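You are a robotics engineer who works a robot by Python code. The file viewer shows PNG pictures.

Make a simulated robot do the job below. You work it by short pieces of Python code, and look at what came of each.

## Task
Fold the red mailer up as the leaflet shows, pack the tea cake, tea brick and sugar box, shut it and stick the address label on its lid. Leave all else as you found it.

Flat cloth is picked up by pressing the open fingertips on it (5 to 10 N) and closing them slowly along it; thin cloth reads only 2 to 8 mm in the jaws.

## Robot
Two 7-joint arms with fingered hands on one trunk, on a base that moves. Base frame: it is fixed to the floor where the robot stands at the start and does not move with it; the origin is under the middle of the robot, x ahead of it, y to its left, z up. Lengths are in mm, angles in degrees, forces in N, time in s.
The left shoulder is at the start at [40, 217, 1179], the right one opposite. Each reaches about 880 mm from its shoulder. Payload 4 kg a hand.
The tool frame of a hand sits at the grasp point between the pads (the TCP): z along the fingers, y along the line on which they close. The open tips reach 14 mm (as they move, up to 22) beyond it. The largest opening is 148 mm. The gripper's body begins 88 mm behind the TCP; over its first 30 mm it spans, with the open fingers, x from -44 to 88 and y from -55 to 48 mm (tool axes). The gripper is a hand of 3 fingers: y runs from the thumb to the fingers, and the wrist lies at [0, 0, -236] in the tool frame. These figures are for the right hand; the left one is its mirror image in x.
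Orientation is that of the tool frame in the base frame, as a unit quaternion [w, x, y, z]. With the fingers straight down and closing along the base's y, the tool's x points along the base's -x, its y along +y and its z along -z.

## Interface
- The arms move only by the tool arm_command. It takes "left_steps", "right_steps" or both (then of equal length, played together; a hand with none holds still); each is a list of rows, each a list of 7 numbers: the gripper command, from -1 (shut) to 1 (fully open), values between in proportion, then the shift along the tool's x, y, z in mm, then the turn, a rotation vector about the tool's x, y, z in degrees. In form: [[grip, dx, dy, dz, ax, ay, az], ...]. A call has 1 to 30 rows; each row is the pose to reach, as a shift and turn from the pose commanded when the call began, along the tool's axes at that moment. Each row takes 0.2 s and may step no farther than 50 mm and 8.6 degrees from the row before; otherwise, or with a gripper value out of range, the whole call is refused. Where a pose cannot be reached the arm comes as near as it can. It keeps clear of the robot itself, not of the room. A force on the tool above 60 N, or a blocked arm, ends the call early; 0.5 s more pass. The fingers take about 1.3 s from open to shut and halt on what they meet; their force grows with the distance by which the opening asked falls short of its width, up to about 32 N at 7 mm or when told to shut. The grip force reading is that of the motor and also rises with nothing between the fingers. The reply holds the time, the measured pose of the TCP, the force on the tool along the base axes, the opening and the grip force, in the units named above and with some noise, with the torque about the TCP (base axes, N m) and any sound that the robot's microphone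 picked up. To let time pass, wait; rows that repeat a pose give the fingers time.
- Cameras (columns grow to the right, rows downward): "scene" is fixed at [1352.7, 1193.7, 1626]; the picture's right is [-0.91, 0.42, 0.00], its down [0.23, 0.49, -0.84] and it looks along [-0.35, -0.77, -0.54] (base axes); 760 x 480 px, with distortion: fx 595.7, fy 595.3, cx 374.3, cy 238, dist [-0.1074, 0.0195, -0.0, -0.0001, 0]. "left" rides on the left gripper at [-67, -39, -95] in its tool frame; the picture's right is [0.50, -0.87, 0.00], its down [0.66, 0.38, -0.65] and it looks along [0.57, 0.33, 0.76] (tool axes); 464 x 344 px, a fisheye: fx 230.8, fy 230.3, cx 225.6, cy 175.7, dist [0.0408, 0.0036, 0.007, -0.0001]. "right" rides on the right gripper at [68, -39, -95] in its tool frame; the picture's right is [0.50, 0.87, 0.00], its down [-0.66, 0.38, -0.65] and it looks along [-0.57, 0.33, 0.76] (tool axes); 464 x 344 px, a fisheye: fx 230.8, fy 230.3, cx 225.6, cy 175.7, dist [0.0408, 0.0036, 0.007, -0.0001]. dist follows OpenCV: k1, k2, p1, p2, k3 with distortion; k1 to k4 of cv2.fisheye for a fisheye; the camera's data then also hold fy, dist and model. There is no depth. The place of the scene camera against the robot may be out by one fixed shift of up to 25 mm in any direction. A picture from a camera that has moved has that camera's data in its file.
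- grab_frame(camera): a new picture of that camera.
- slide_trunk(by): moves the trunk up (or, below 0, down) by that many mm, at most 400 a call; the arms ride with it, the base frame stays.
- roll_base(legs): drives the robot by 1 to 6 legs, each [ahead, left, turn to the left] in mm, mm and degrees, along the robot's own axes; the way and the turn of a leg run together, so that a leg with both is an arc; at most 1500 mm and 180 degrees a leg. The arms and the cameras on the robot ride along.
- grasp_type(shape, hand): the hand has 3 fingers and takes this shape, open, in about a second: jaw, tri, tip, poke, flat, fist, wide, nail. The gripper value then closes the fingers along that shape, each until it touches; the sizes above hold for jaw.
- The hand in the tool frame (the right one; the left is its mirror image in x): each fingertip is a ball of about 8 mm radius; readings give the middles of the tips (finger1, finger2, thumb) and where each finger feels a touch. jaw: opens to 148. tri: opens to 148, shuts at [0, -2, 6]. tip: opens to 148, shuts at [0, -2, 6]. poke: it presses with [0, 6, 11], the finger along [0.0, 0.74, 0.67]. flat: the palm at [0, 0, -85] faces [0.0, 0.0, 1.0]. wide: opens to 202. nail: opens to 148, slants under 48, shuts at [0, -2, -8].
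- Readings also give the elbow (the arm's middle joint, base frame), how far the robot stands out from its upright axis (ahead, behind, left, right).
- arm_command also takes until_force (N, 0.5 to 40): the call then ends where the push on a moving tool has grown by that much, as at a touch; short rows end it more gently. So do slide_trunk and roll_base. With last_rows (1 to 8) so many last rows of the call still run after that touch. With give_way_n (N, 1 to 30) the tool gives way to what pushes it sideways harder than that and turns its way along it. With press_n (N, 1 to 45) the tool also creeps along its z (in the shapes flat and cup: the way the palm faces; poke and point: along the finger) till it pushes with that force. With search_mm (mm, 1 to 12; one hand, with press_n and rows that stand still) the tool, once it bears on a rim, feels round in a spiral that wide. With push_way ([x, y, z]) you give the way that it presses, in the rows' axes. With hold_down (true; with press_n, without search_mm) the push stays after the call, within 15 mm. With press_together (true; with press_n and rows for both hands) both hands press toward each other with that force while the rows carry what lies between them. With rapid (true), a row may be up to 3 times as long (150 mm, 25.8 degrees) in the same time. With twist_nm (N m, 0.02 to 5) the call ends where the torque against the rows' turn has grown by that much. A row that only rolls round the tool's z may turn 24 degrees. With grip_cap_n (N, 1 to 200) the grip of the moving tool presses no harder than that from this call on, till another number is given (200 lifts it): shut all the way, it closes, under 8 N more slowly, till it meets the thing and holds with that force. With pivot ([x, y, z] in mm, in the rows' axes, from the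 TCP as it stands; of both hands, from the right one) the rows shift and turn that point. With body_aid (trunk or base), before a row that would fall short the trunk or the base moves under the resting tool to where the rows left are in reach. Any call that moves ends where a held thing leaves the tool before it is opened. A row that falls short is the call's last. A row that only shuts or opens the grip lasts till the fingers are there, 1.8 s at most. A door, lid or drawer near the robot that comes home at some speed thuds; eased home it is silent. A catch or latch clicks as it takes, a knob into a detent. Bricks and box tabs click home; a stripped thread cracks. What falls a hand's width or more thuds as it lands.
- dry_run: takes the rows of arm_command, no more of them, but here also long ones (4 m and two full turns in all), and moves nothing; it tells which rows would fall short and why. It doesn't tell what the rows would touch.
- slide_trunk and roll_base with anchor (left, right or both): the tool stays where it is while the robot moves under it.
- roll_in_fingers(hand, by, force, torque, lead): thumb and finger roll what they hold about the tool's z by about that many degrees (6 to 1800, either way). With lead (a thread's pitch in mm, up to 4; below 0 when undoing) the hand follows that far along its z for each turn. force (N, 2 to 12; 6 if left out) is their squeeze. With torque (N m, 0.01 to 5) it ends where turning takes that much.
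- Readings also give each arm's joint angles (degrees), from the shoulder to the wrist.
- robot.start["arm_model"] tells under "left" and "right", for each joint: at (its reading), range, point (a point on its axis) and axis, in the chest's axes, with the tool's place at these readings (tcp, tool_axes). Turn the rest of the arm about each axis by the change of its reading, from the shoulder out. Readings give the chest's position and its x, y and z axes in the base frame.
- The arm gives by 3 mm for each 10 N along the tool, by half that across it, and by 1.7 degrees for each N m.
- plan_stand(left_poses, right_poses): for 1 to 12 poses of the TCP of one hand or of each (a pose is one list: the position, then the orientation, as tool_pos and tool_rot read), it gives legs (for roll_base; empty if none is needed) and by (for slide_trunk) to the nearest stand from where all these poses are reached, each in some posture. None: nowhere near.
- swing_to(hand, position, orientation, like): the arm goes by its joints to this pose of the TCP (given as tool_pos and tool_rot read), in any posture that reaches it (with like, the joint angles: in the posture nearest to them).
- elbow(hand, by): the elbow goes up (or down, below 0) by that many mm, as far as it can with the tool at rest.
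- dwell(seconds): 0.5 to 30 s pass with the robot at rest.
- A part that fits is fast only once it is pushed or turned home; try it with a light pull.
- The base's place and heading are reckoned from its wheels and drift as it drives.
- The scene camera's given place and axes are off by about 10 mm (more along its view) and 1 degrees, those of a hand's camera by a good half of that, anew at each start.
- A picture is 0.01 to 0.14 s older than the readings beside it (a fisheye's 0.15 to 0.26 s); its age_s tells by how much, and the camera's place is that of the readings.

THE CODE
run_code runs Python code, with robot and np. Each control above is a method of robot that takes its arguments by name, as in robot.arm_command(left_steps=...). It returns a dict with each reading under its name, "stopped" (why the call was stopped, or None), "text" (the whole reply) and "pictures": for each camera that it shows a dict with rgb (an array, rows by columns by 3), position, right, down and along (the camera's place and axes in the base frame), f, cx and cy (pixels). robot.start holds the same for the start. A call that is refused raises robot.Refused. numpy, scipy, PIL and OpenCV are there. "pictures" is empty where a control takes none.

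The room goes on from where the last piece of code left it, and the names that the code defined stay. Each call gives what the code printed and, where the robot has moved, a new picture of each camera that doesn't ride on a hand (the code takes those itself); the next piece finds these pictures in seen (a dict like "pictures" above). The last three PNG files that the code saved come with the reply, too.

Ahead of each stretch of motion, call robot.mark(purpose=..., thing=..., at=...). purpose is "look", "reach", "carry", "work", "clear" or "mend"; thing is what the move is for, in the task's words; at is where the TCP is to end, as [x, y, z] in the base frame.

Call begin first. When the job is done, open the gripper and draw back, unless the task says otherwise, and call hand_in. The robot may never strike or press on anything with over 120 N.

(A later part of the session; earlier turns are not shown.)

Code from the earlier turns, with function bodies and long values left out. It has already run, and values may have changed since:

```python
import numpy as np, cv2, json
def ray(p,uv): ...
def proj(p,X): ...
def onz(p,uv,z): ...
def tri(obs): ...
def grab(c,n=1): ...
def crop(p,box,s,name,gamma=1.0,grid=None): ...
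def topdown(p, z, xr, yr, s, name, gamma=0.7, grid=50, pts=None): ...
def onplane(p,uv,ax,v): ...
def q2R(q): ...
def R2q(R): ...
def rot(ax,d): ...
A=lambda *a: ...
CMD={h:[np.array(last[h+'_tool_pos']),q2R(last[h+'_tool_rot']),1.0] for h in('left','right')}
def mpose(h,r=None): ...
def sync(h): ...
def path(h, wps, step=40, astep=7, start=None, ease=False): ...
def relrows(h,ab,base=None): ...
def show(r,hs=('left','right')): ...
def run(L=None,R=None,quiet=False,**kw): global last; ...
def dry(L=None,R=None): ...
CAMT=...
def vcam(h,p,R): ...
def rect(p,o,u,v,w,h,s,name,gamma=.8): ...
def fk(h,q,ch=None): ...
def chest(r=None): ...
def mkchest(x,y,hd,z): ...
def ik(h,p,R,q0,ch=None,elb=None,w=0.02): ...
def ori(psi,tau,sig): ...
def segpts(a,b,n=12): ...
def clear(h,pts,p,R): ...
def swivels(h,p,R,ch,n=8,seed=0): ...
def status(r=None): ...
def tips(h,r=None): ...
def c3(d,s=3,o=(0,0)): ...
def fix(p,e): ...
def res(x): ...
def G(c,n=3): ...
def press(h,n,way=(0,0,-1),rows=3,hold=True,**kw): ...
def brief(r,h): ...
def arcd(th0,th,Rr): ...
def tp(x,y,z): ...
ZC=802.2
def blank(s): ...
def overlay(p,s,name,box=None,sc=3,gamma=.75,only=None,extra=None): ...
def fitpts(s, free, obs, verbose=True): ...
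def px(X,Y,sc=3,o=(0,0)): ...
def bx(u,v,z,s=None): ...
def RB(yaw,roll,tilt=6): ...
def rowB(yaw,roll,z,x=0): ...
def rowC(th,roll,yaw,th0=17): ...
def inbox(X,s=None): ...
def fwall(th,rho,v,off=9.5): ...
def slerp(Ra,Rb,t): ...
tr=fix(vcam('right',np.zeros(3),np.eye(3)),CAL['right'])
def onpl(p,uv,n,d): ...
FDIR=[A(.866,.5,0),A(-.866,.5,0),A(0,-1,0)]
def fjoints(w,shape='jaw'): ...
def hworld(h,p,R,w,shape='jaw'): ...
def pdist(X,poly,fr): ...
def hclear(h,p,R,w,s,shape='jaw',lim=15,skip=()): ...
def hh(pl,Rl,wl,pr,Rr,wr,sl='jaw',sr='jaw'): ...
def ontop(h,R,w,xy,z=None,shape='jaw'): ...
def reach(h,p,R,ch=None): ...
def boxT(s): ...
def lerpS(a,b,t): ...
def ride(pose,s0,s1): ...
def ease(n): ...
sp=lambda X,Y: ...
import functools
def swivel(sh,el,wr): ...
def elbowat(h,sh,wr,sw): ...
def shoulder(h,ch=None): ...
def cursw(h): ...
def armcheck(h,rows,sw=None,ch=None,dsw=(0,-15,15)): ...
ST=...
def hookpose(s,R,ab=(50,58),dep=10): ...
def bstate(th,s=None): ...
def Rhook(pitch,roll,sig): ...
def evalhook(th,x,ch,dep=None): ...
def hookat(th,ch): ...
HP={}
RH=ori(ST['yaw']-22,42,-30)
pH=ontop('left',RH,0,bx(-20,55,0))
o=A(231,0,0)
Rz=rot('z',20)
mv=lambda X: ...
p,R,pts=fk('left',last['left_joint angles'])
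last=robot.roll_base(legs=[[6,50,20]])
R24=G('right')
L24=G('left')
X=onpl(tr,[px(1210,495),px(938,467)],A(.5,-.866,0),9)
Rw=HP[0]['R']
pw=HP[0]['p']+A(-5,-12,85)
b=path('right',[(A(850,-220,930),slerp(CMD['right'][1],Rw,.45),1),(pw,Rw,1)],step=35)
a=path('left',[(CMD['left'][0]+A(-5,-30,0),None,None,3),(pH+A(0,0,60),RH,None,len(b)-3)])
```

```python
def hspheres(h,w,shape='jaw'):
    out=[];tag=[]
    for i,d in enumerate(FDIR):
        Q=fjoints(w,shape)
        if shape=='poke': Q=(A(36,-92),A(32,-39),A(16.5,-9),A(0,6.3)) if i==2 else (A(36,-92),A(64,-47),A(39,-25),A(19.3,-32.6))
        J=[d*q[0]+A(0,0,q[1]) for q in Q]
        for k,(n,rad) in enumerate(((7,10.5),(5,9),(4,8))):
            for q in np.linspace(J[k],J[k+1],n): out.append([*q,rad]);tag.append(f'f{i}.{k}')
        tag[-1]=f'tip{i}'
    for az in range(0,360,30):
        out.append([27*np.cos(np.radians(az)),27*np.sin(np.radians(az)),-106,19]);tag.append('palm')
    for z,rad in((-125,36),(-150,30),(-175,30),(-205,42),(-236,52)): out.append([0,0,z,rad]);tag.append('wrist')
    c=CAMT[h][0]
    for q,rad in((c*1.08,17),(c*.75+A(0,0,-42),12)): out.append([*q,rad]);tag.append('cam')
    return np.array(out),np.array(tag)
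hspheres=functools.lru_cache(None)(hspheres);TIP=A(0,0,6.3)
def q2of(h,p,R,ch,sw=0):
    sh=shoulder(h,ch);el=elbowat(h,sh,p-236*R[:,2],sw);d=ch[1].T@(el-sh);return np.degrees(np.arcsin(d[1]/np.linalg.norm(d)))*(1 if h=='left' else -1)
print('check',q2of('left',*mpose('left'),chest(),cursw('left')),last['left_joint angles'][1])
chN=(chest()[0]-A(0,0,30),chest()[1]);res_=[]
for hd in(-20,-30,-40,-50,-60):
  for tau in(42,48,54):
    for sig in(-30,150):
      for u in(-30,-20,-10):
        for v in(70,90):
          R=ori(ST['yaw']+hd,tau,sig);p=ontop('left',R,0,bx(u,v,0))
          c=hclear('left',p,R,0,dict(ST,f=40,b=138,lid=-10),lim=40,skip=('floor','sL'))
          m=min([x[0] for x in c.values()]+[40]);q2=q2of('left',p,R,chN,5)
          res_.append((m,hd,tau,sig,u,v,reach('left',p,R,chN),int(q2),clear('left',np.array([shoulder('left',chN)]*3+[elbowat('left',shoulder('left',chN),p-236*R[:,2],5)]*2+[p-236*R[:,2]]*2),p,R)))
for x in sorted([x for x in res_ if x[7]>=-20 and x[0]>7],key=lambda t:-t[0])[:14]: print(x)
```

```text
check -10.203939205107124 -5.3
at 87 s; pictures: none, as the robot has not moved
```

```python
c_=sorted([x for x in res_ if x[0]>7 and x[6]<640],key=lambda t:-t[7])[:10]
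for x in c_:
    m,hd,tau,sig,u,v=x[:6];R=ori(ST['yaw']+hd,tau,sig);p=ontop('left',R,0,bx(u,v,0))
    q0=np.array(last['left_joint angles']);q0[6]+=(0 if sig==-30 else 150)
    q,e,pts=ik('left',p,R,q0,chN,elb=elbowat('left',shoulder('left',chN),p-236*R[:,2],5),w=.004)
    print(x[:8],q.round(),round(e,1),pts[3].round(),clear('left',pts,p,R))
```

```text
(14, -50, 54, 150, -30, 90, 587, -25) [  66.  -20. -109.   60. -131.   21.   79.] 0.0 [ 530.  223. 1064.] {'sd': -13, 'T': 46, 'leaf': 96, 'disp': -4, 'ymin': -150}
(9, -40, 54, 150, -30, 90, 576, -26) [  63.  -20. -105.   65. -160.   34.  101.] 0.1 [ 522.  220. 1047.] {'sd': -9, 'T': 64, 'leaf': 103, 'disp': 4, 'ymin': -158}
(13, -50, 54, -30, -20, 90, 599, -26) [  57.  -20.  -94.   55. -128.   29. -127.] 0.8 [ 509.  214. 1024.] {'sd': -21, 'T': 39, 'leaf': 95, 'disp': -10, 'ymin': -182}
(10, -50, 54, 150, -20, 90, 596, -26) [  60.  -20.  -99.   56. -127.   26.   60.] 0.3 [ 518.  217. 1040.] {'sd': -20, 'T': 43, 'leaf': 95, 'disp': -3, 'ymin': -151}
(9, -60, 54, -30, -30, 90, 608, -26) [  58.  -20.  -93.   51. -100.   31. -160.] 0.9 [ 512.  215. 1030.] {'sd': -30, 'T': 24, 'leaf': 86, 'disp': -15, 'ymin': -165}
(10, -60, 54, 150, -30, 90, 605, -26) [ 62. -20. -99.  52. -94.  27.  23.] 0.2 [ 522.  219. 1047.] {'sd': -25, 'T': 28, 'leaf': 86, 'disp': -8, 'ymin': -144}
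(10, -40, 54, -30, -20, 90, 588, -27) [  54.  -20.  -93.   60. -157.   36.  -99.] 1.3 [ 500.  211. 1011.] {'sd': -5, 'T': 59, 'leaf': 105, 'disp': 0, 'ymin': -197}
(15, -40, 54, 150, -20, 90, 584, -27) [  57.  -20.  -96.   62. -157.   36.   85.] 0.6 [ 508.  214. 1023.] {'sd': -8, 'T': 60, 'leaf': 104, 'disp': 5, 'ymin': -160}
(11, -50, 48, -30, -30, 90, 595, -27) [  57.  -20.  -91.   58. -135.   40. -127.] 4.3 [ 509.  214. 1024.] {'sd': -15, 'T': 50, 'leaf': 101, 'disp': 2, 'ymin': -188}
(12, -50, 48, 150, -30, 90, 593, -27) [  58.  -20.  -91.   59. -135.   40.   54.] 3.4 [ 511.  215. 1029.] {'sd': -15, 'T': 53, 'leaf': 101, 'disp': 6, 'ymin': -155}
at 87 s; pictures: none, as the robot has not moved
```

```python
robot.mark(purpose='reach',thing='red mailer back wall',at=[727,-130,913])
last=robot.roll_base(legs=[[0,0,-8]]);sync('left');sync('right');print(last['robot x, y, heading'],last['chest position'],last['right_elbow'])
CMD['left'][2]=-1;CMD['right'][2]=1
RH=ori(ST['yaw']-22,42,-30);pH=ontop('left',RH,0,bx(-20,82,0))
print(hclear('left',pH,RH,0,dict(ST,f=40,b=138,lid=-10),lim=30))
pw=HP[0]['p']+A(-5,-12,105)
b=path('right',[(A(850,-260,935),slerp(CMD['right'][1],Rw,.45),1),(pw,Rw,1)],step=35)
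a=path('left',[(CMD['left'][0]+A(-5,-15,0),None,None,3),(pH+A(0,0,85),RH,None,len(b)-3)])
armcheck('right',b);armcheck('left',a);print([hh(x[0],x[1],0,y[0],y[1],0,sr='poke')[0] for x,y in zip(a,b)]);d=dry(a,b)
chN=(chest()[0]-A(0,0,55),chest()[1]);armcheck('left',[(pH,RH,0)],ch=chN);print(q2of('left',pH,RH,chN,15))
armcheck('right',[(HP[t]['p'],HP[t]['R'],0) for t in HP],ch=chN,sw=-15)
```

```text
[227.5, 52.5, 12.0] [234.5, 51.0, 1236.5] [564.2, -404.3, 1148.5]
{'floor': (0, 'tip2'), 'f': (22, 'f2.0'), 'efL': (24, 'palm'), 'b': (27, 'f1.1'), 'lid': (13, 'f1.0'), 'wL': (15, 'palm'), 't': (24, 'wrist'), 'sL': (12, 'f0.1')}
right reach 368 618 [(-4, {'ymin': -547, 'disp': 129}), (-19, {'ymin': -547, 'disp': 129}), (10, {'ymin': -547, 'disp': 129})]
left reach 564 578 [(10, {'sd': 99, 'T': 136, 'leaf': 82, 'disp': 90}), (-4, {'sd': 63, 'T': 136, 'leaf': 71, 'disp': 90}), (25, {'sd': 136, 'T': 136, 'leaf': 94, 'disp': 90})]
[46, 69, 70, 61, 64, 79, 102, 126, 148, 166, 183, 203, 225]
every row is in reach
left fingertips at the last pose, as now bent (base frame): [[771.0, -187.0, 903.0], [771.0, -176.0, 902.0], [763.0, -183.0, 898.0]]
right fingertips at the last pose, as now bent (base frame): [[933.0, -453.0, 927.0], [946.0, -484.0, 934.0], [958.0, -467.0, 895.0]]
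left reach 577 577 [(10, {'sd': 28, 'T': 110, 'leaf': 108, 'disp': 50}), (-4, {'sd': -2, 'T': 95, 'leaf': 95, 'disp': 50}), (25, {'sd': 62, 'T': 127, 'leaf': 129, 'disp': 50})]
-30.39132057253363
right reach 489 630 [(-15, {'ymin': -541, 'disp': 306}), (-30, {'ymin': -535, 'disp': 297}), (0, {'ymin': -561, 'disp': 313})]
at 89 s; pictures: scene
```

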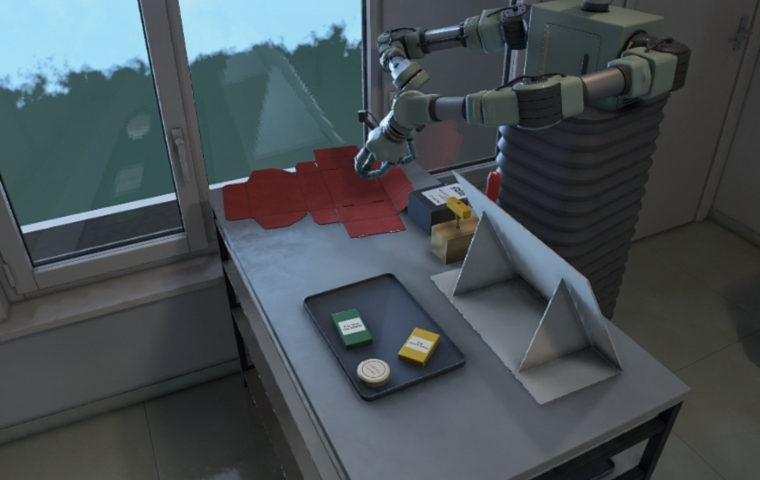

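```python
RH=ori(ST['yaw']-33,44,-30);pH=ontop('left',RH,0,bx(-23,88,0))
print(hclear('left',pH,RH,0,dict(ST,f=40,b=138,lid=-10),lim=30))
chN=(chest()[0]-A(0,0,45),chest()[1])
for sw in(10,25):
    q,e,pts=ik('left',pH,RH,np.array(last['left_joint angles']),chN,elb=elbowat('left',shoulder('left',chN),pH-236*RH[:,2],sw),w=.004);print(q.round(),round(e,1),pts[3],clear('left',pts,pH,RH))
pw=HP[0]['p']+A(-5,-12,95)
b=path('right',[(A(850,-260,935),slerp(CMD['right'][1],Rw,.45),1),(pw,Rw,1)],step=35)
a=path('left',[(CMD['left'][0]+A(-5,-15,0),None,None,3),(pH+A(0,0,80),RH,None,len(b)-3)])
armcheck('left',a);d=dry(a,b)
if 'every row' in d['text']:
    robot.mark(purpose='reach',thing='red mailer back wall',at=pw.tolist())
    r=run(a,b);status();print(cursw('left'),cursw('right'))
    R25=G('right');L25=G('left');overlay(R25,ST,'a.png');overlay(L25,ST,'b.png')
```

```text
{'floor': (0, 'tip2'), 'f': (17, 'f2.0'), 'efL': (22, 'palm'), 'lid': (17, 'f1.0'), 'wL': (15, 'palm'), 'sL': (7, 'f0.1')}
[  75.  -20. -113.   67. -151.   46.  -68.] 0.0 [ 567.   186.8 1092.1] {'sd': 25, 'T': 86, 'leaf': 91, 'disp': 29, 'ymin': -219}
[  75.  -20. -113.   67. -151.   46.  -68.] 0.1 [ 567.1  186.9 1092.3] {'sd': 25, 'T': 86, 'leaf': 91, 'disp': 29, 'ymin': -219}
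left reach 557 578 [(10, {'sd': 93, 'T': 136, 'leaf': 82, 'disp': 77}), (-4, {'sd': 60, 'T': 130, 'leaf': 71, 'disp': 77}), (25, {'sd': 119, 'T': 136, 'leaf': 94, 'disp': 77})]
every row is in reach
left fingertips at the last pose, as now bent (base frame): [[767.0, -181.0, 898.0], [769.0, -171.0, 897.0], [761.0, -176.0, 893.0]]
right fingertips at the last pose, as now bent (base frame): [[933.0, -453.0, 917.0], [946.0, -484.0, 924.0], [958.0, -467.0, 885.0]]
t 92.0 stopped: None
  left [ 764.  -173.2  897.2] err [ 1.2 -2.4 -0.1] aerr 0.2 F [-0.5, 0.3, 0.2] w 0.0 gf 31.7 elb [578.4, 179.6, 1196.9] q [84, -22, -118, 72, -146, 43, -58]
  right [ 955.8 -469.3  887.2] err [ 0.6 -2.7 -2.5] aerr 0.3 F [-0.1, -0.5, 0.0] w 0.0 gf 0.1 elb [539.0, -420.1, 1125.6] q [50, 60, -48, 43, -99, 50, 120]
  extra {"left joints allow a turn about the tool's z of": [120.0, -270.0], "right joints allow a turn about the tool's z of": [50.0, -290.0], 'stops so far': 2}
left {'sd': 115, 'T': 160, 'leaf': 136, 'disp': 79, 'ymin': -222}
right {'sd': 421, 'T': 473, 'leaf': 531, 'disp': 365, 'ymin': -552}
22.01363879387023 -9.9058116852426
at 92 s; pictures: scene, a.png, b.png
```

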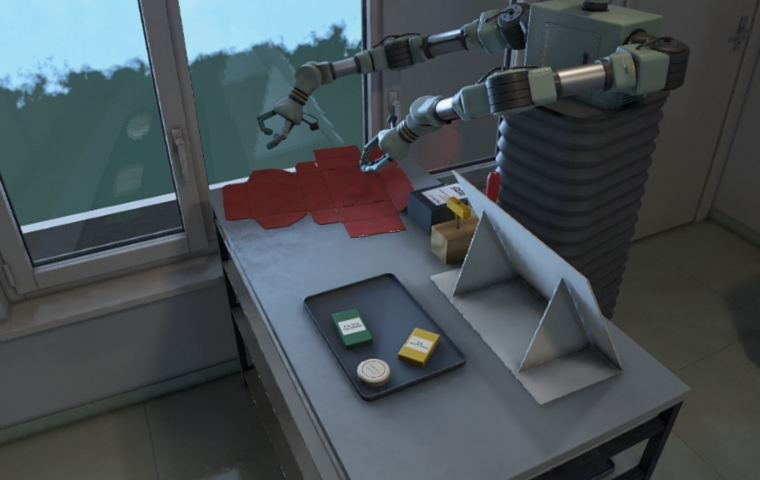

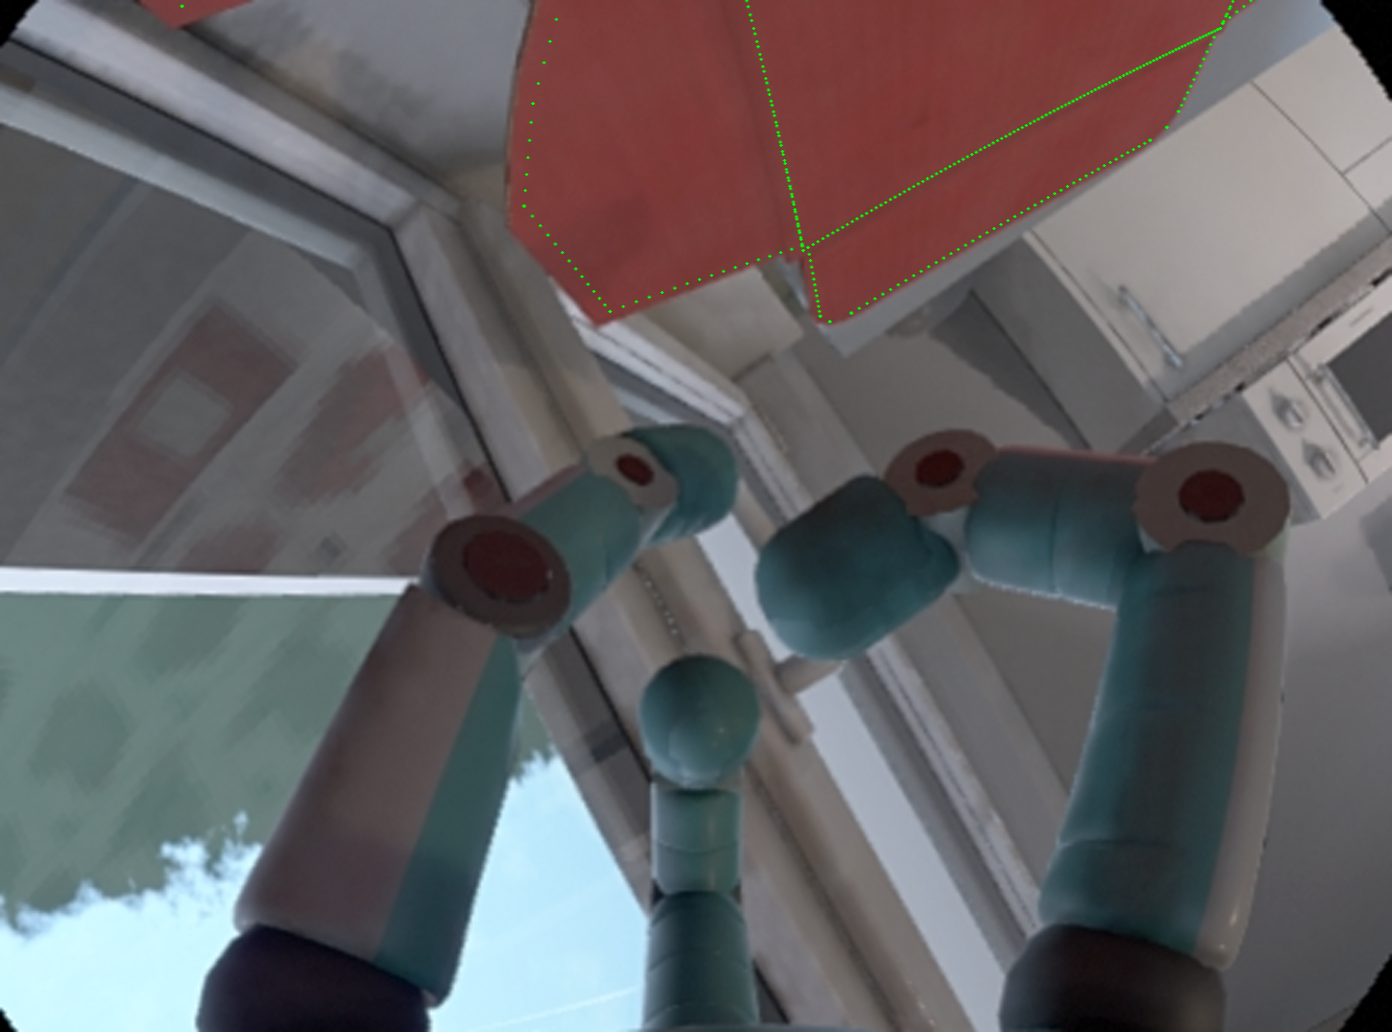

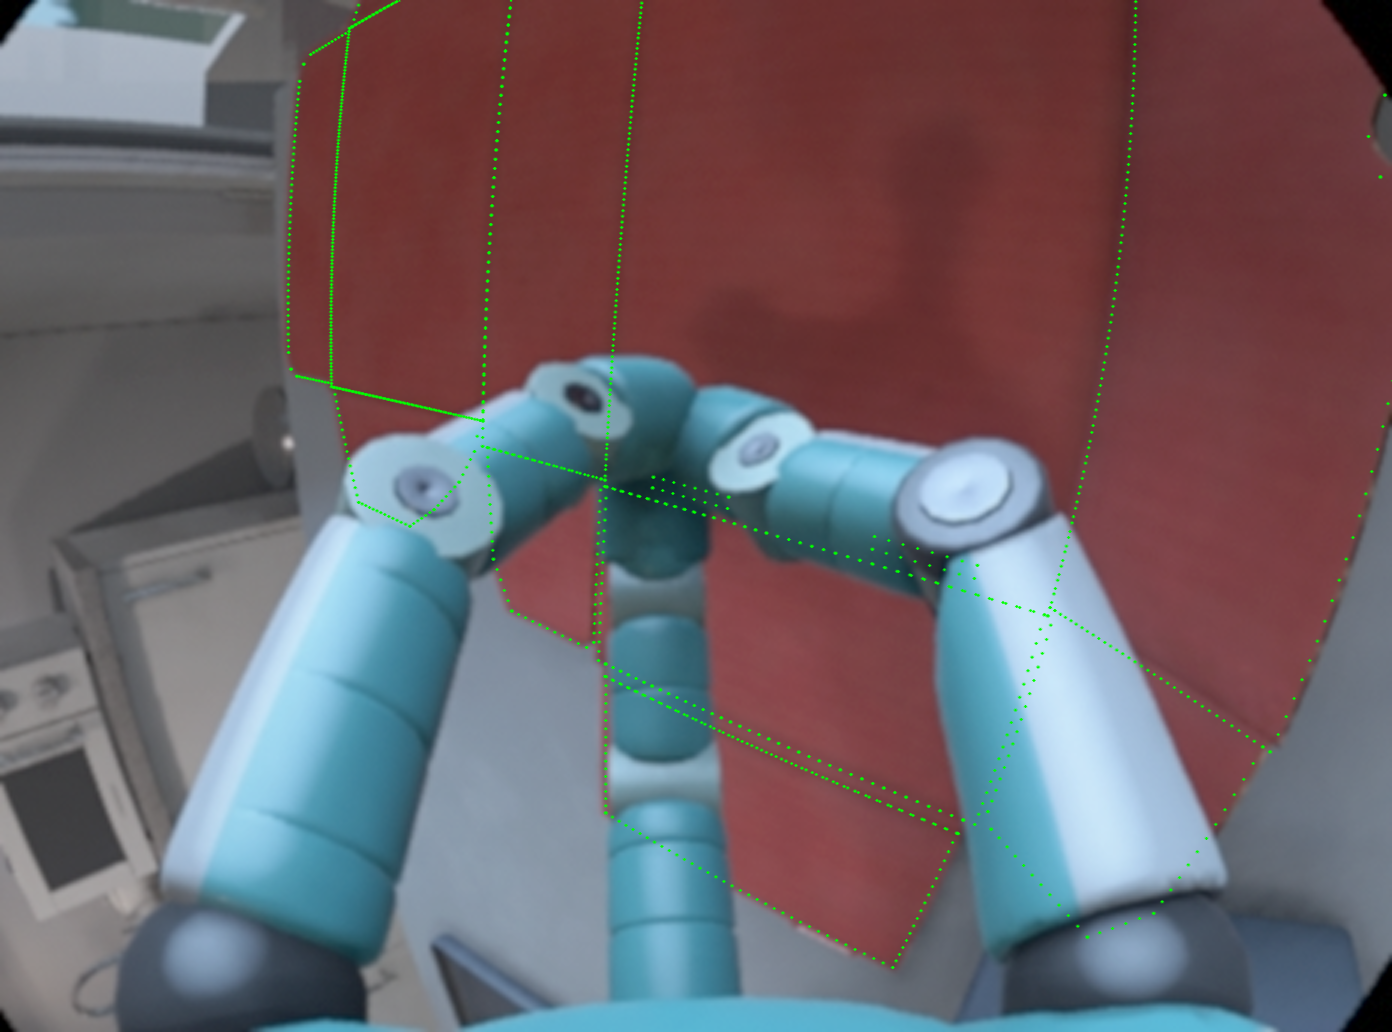

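```python
STR=fitpts(ST,['x','y'],[(R25,'wR',4,px(510,225)),(R25,'wR',5,px(600,325)),(R25,'wR',6,px(797,258)),(R25,'t',('e',3),px(1000,232))])
robot.mark(purpose='reach',thing='red mailer floor',at=pH.tolist())
last=robot.slide_trunk(by=-40);sync('left');sync('right')
ST0=dict(ST);ST=dict(STR)
HP={th:hookat(th,chest()) for th in(0,8,16,25,35,48,60,72,85,95,103)}
Ub=rot('z',ST['yaw'])@A(1,0,0);Vb=rot('z',ST['yaw'])@A(0,1,0)
p0=HP[0]['p']-A(0,0,3);pout=p0-Ub*22-Vb*24
b=path('right',[(pout+A(0,0,25),Rw,1),(pout,Rw,1)],step=20);a=path('left',[(pH+A(0,0,8),RH,-1,len(b))])
print([hclear('right',p,R,0,ST,'poke',lim=8) for p,R,g in b]);armcheck('right',b);d=dry(a,b)
if 'every row' in d['text']:
    r=run(a,b);status()
    sync('left');r=run(L=path('left',[(CMD['left'][0]-A(0,0,16),None,None)],step=4),until_force=5);status()
    R26=G('right');overlay(R26,ST,'a.png')
```

```text
{'x': 774.0, 'y': -266.9} res [ 0.8  0.1 -0.1 -0.1 -2.1 -0.1  1.1]
[{}, {}, {}, {}]
right reach 623 632 [(-8, {'ymin': -561, 'disp': 324}), (-23, {'ymin': -561, 'disp': 316}), (6, {'ymin': -561, 'disp': 330})]
every row is in reach
left fingertips at the last pose, as now bent (base frame): [[767.0, -180.0, 825.0], [770.0, -170.0, 824.0], [761.0, -175.0, 819.0]]
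right fingertips at the last pose, as now bent (base frame): [[915.0, -463.0, 822.0], [928.0, -494.0, 829.0], [940.0, -478.0, 791.0]]
t 95.8 stopped: None
  left [ 764.9 -171.8  827.5] err [ 2.1 -1.   2.2] aerr 0.1 F [-0.1, 0.4, 0.2] w 0.0 gf 31.8 elb [572.2, 183.6, 1122.2] q [80, -22, -118, 69, -149, 43, -60]
  right [ 935.9 -477.6  794.5] err [-2.3  2.6  1.2] aerr 0.1 F [-0.4, 0.4, -0.4] w 0.0 gf 0.0 elb [524.9, -418.6, 1061.0] q [44, 59, -47, 41, -92, 45, 115]
  extra {"left joints allow a turn about the tool's z of": [120.0, -260.0], "right joints allow a turn about the tool's z of": [60.0, -280.0], 'stops so far': 2}
left {'sd': 52, 'T': 105, 'leaf': 106, 'disp': 36, 'ymin': -221}
right {'sd': 402, 'T': 453, 'leaf': 517, 'disp': 331, 'ymin': -560}
t 97.3 stopped: stopped in row 4 (left hand): the force on the tool changed by as much as was asked; the commanded pose now lies on the row's line, as far along as the tool got
  left [ 764.2 -172.6  817.3] err [-0.7 -0.8  5.8] aerr 0.3 F [-0.4, -0.2, 1.0] w 0.0 gf 31.9 elb [569.1, 181.7, 1114.4] q [78, -22, -119, 68, -150, 42, -59]
  extra {"left joints allow a turn about the tool's z of": [120.0, -260.0], 'stops so far': 2, 'stopped in row 4 (left hand)': "the force on the tool changed by as much as was asked; the commanded pose now lies on the row's line, as far along as the tool got"}
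left {'sd': 44, 'T': 98, 'leaf': 103, 'disp': 31, 'ymin': -221}
right {'sd': 402, 'T': 453, 'leaf': 516, 'disp': 331, 'ymin': -560}
at 97 s; pictures: scene, a.png
```

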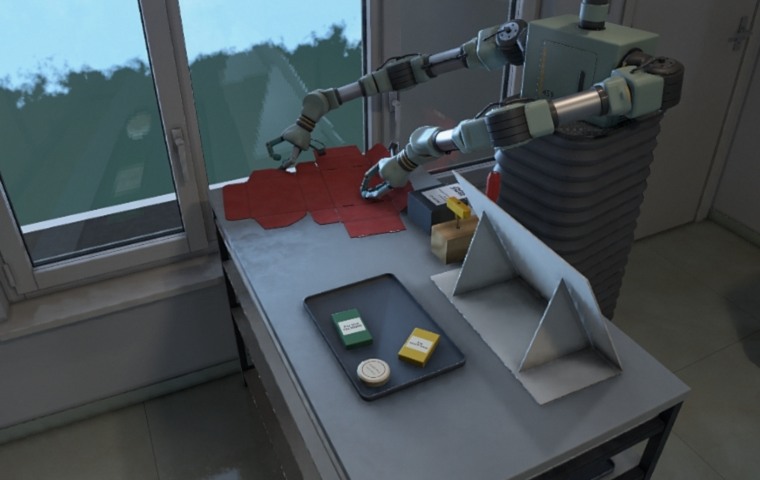

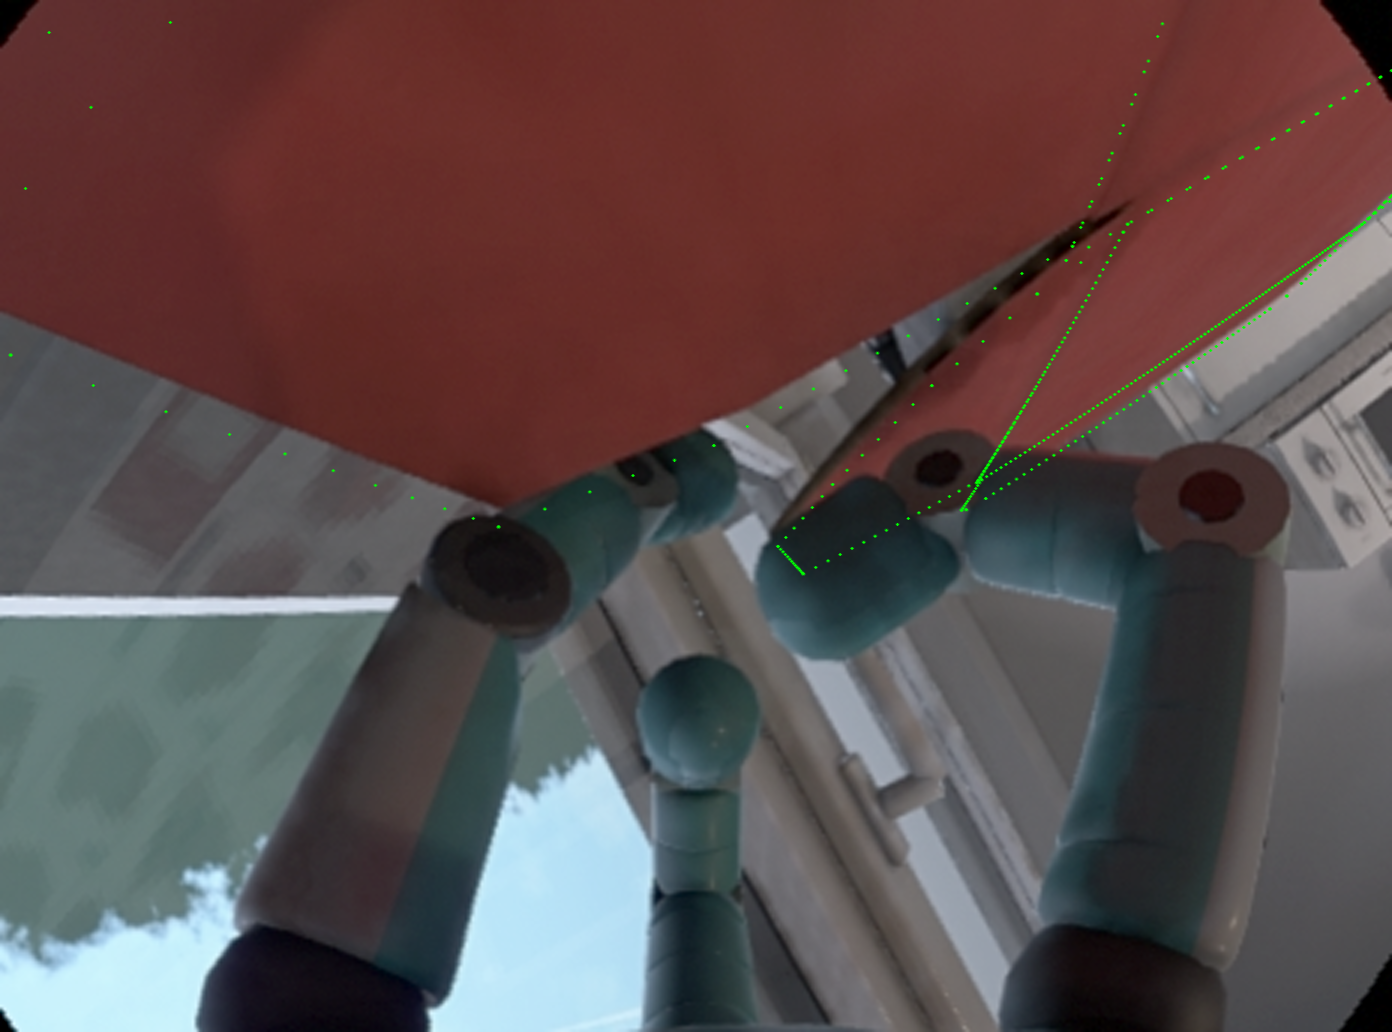

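```python
STR=fitpts(dict(ST,z=ZC),['x','y','z'],[(R26,'ebR',3,px(497,503)),(R26,'ebR',4,px(760,403)),(R26,'wR',0,px(1132,205)),(R26,'ebR',('e',2),px(10,314)),(R26,'wR',('e',2),px(880,425)),(R26,'wR',('e',3),px(795,515))])
overlay(R26,STR,'a.png')
robot.mark(purpose='work',thing='red mailer floor',at=CMD['left'][0].tolist())
r=press('left',28,rows=5);status();print(tips('right')[2],inbox(tips('right')[2],STR))
```

```text
{'x': 771.3, 'y': -264.4, 'z': 801.2} res [ -0.8  -0.3 -13.8   5.9   0.9   1.1   2.5   0.5   1. ]
t 99.0 stopped: None
  left [ 763.5 -169.7  814.7] err [-0.7  2.9 -2.6] aerr 0.9 F [-0.7, 2.1, 27.6] w 0.0 gf 13.3 elb [569.3, 181.7, 1108.3] q [77, -21, -119, 67, -151, 41, -59]
  extra {'left_mean force': [-0.68, -0.62, 18.07], 'left_still pressing with': 28, 'left_touch': [[-2.8, -12.4, 0.8], None, None], 'right_mean force': [0.14, 0.1, -0.07], "left joints allow a turn about the tool's z of": [110.0, -260.0], 'stops so far': 2}
left {'sd': 37, 'T': 93, 'leaf': 103, 'disp': 26, 'ymin': -217}
right {'sd': 402, 'T': 452, 'leaf': 516, 'disp': 329, 'ymin': -558}
[ 937.9 -473.1  793.4] [ 197.7 -179.5  793.4]
at 99 s; pictures: scene, a.png
```

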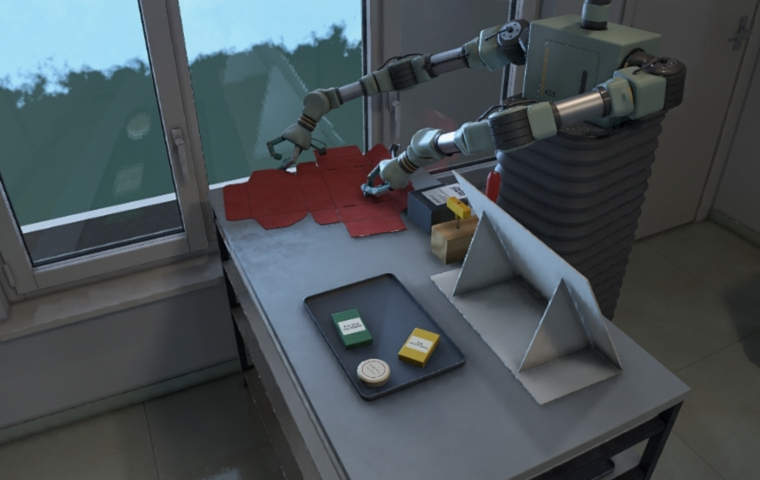

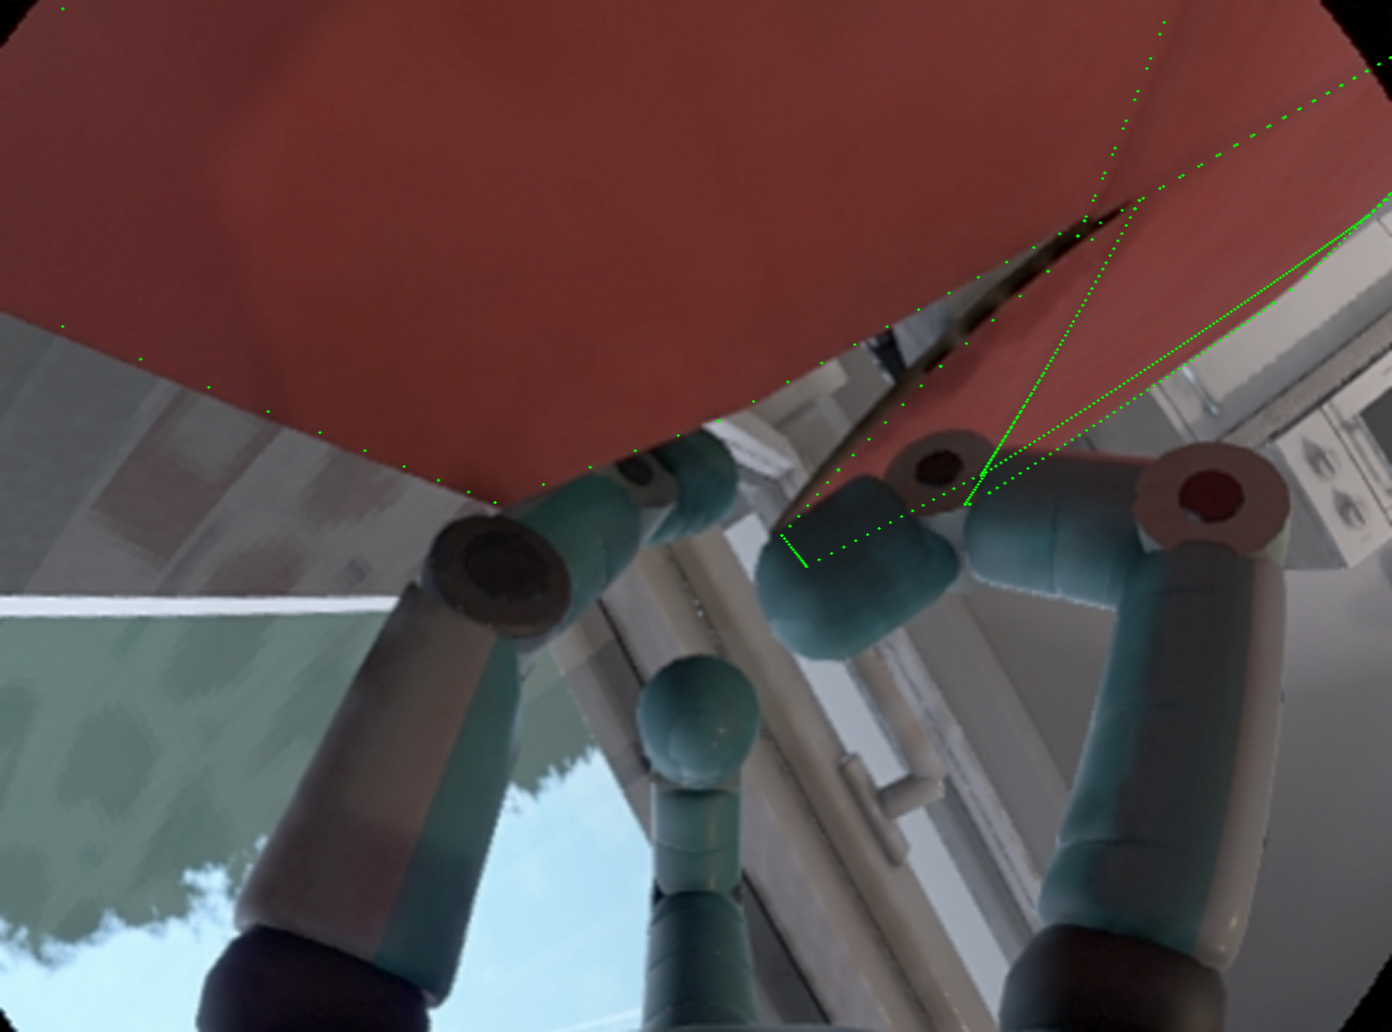

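```python
print(last['left_fingertips'])
R27=G('right');L27=G('left');S27=G('scene');overlay(R27,STR,'a.png');overlay(L27,ST0,'b.png');overlay(S27,ST0,'c.png',(180,90,480,270),5)
```

```text
[[-2.8, -16.7, -0.5], [-22.6, 7.5, -7.7], [-0.2, 12.5, -4.8]]
at 105 s; pictures: a.png, b.png, c.png
```

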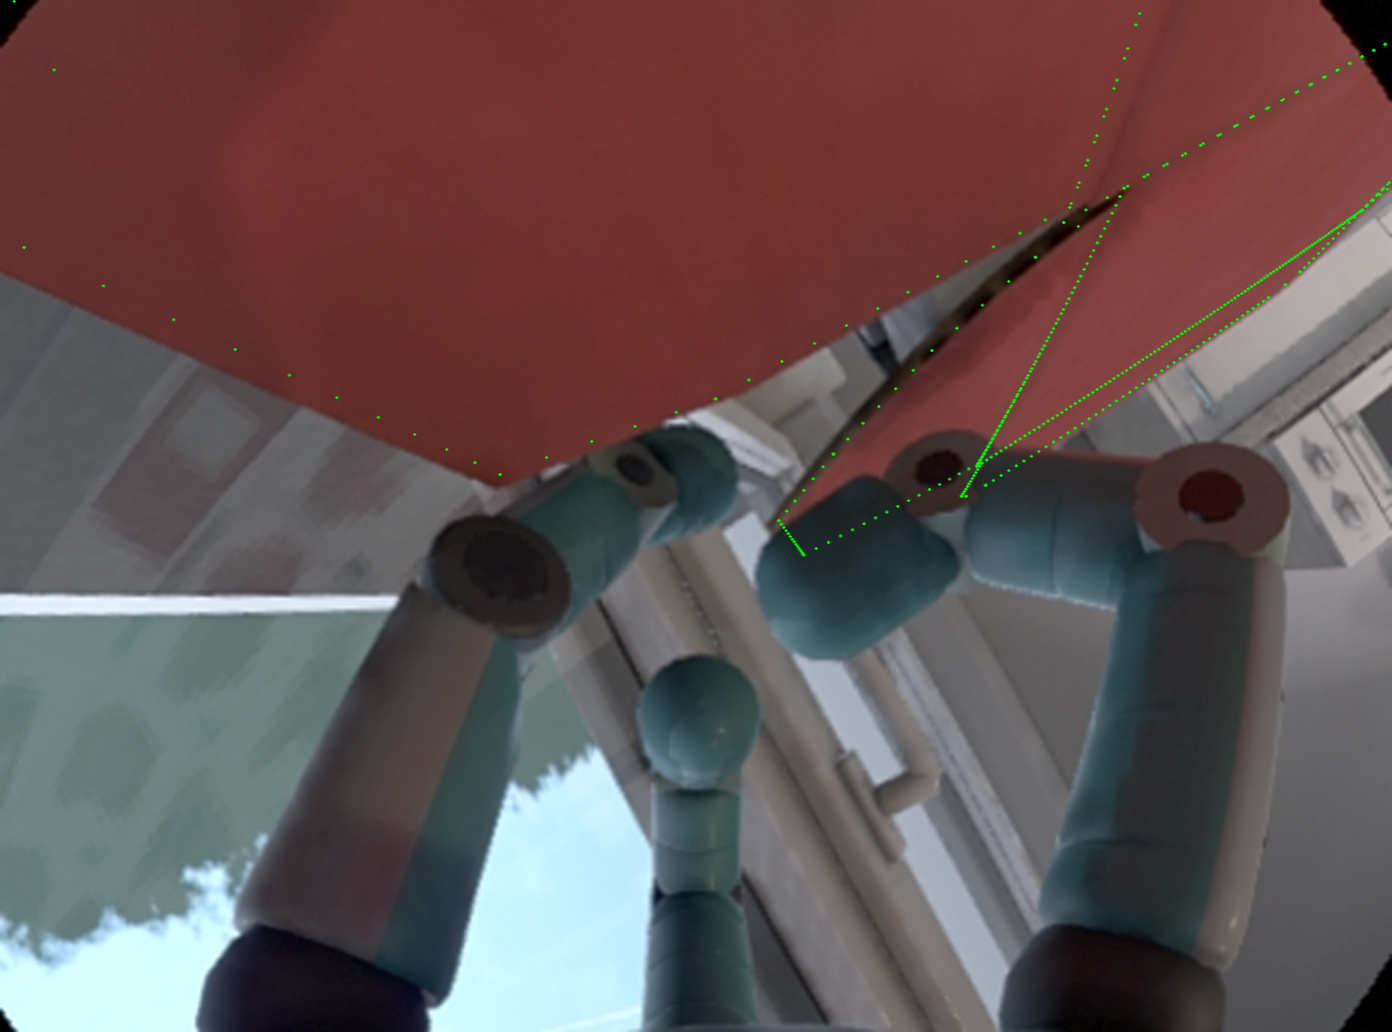

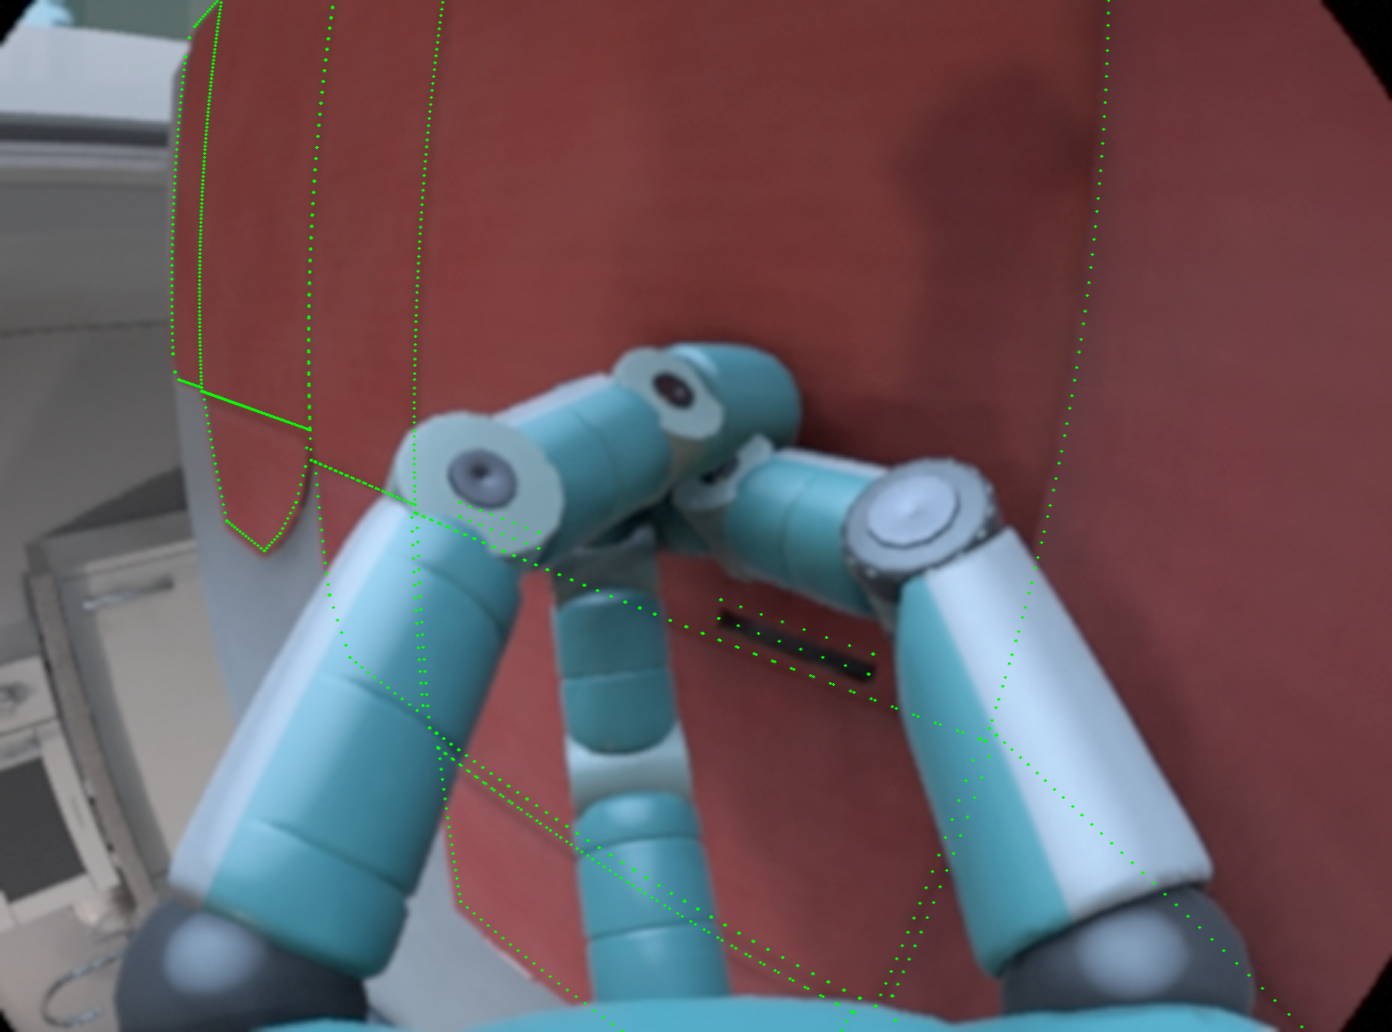

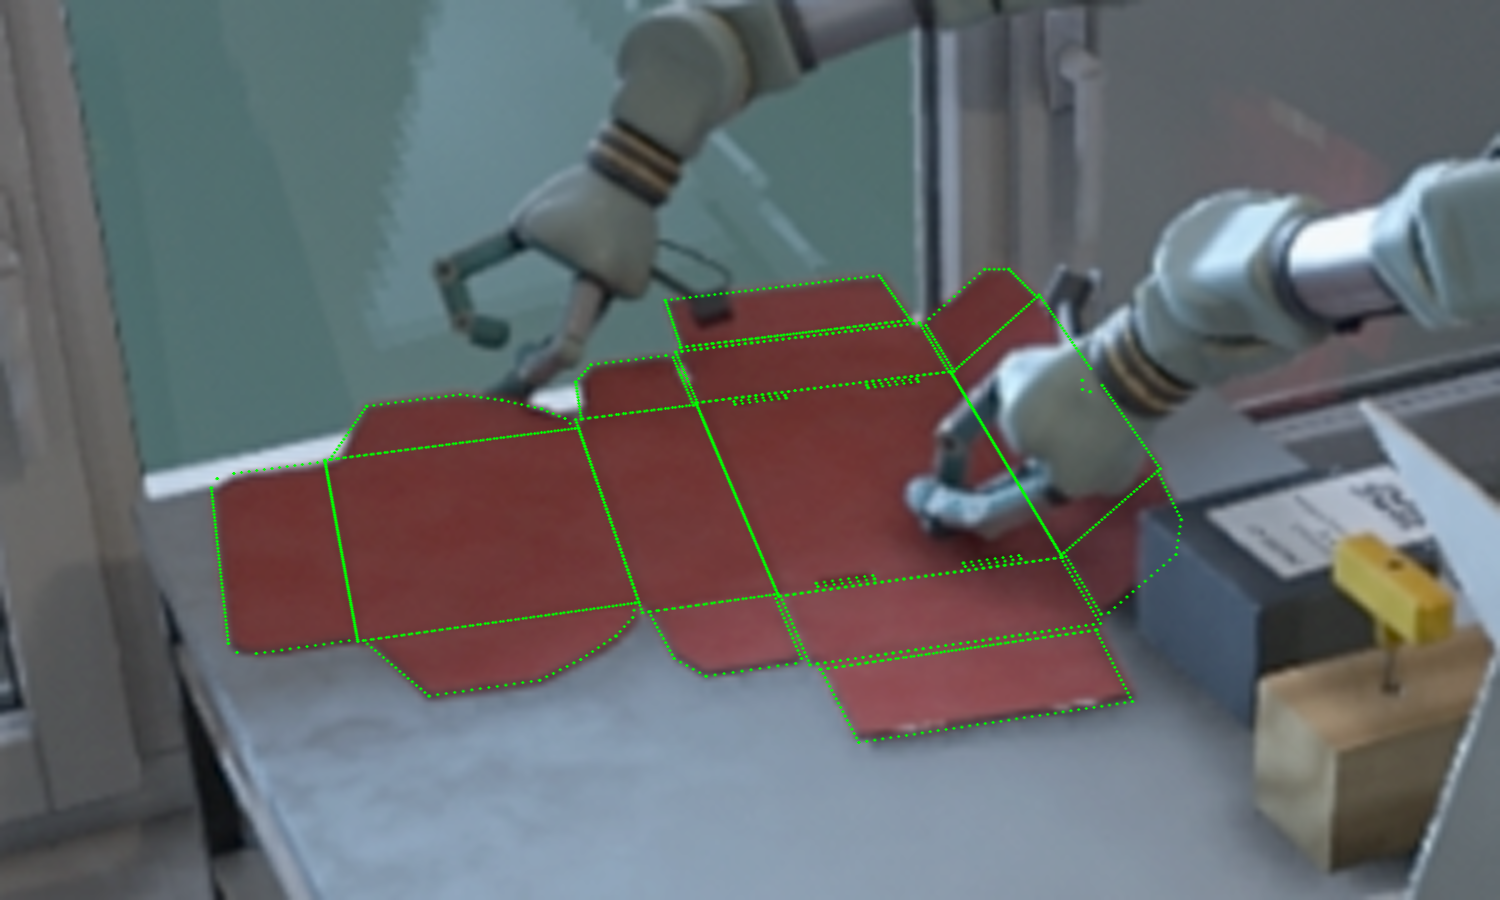

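```python
ST=dict(STR,y=-264.5,x=771.5,z=ZC);sync('right');CMD['right'][2]=1
HP={th:hookat(th,chest()) for th in(0,4,8,12,16,20,25,30,35,41,48,54,60,66,72,78,85,91,97,103)}
p0=HP[0]['p']-A(0,0,4.5);pc=CMD['right'][0].copy();pc[2]=p0[2]
b=path('right',[(pc,Rw,1,2),(p0,Rw,1,4)])
robot.mark(purpose='reach',thing='red mailer lid wing',at=p0.tolist())
r=run(R=b,until_force=5);print(r['left_wrist_force'],tips('right')[2],inbox(tips('right')[2]))
if not r['stopped']:
    b=[(HP[t]['p'],HP[t]['R'],1) for t in(0,4,8,12,16,20,25,30,35,35,35)]
    robot.mark(purpose='work',thing='red mailer back wall',at=b[-1][0].tolist())
    r=run(R=b);print(r['left_wrist_force'],cursw('right'));status()
R28=G('right',1);S28=G('scene',2);overlay(R28,bstate(35),'a.png');overlay(S28,bstate(35),'c.png',(180,60,480,270),5)
```

```text
t 107.7 stopped: None
  right [ 960.5 -460.4  789.8] err [-0.8 -2.8 -2. ] aerr 0.2 F [-0.5, 0.1, -0.3] w 0.0 gf 0.1 elb [566.2, -379.5, 1057.6] q [51, 51, -48, 27, -92, 48, 106]
  extra {'left_still pressing with': 28, 'left_touch': [[-3.8, -12.4, 4.3], None, None], "right joints allow a turn about the tool's z of": [60.0, -280.0], 'stops so far': 2}
[-3.0, 8.0, 28.1] [ 964.8 -459.5  784.9] [ 221.9 -161.7  784.9]
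t 110.4 stopped: None
  right [ 939.7 -457.3  873.2] err [-0.8 -1.9 -2.7] aerr 0.3 F [-0.1, -0.7, -2.5] w 0.0 gf 0.1 elb [469.8, -462.2, 1082.4] q [31, 70, -44, 68, -105, 16, 149]
  extra {'left_mean force': [-3.18, 7.44, 28.31], 'left_still pressing with': 28, 'left_touch': [[-2.8, -13.2, 4.9], None, None], 'right_mean force': [0.91, -0.37, -1.8], 'right_touch': [None, None, [1.4, 2.0, -0.5]], "right joints allow a turn about the tool's z of": [80.0, -360.0], 'stops so far': 2}
[-3.7, 7.6, 29.0] 1.2515636917431965
left {'sd': 37, 'T': 93, 'leaf': 103, 'disp': 25, 'ymin': -216}
right {'sd': 402, 'T': 465, 'leaf': 518, 'disp': 358, 'ymin': -536}
at 112 s; pictures: scene, a.png, c.png
```

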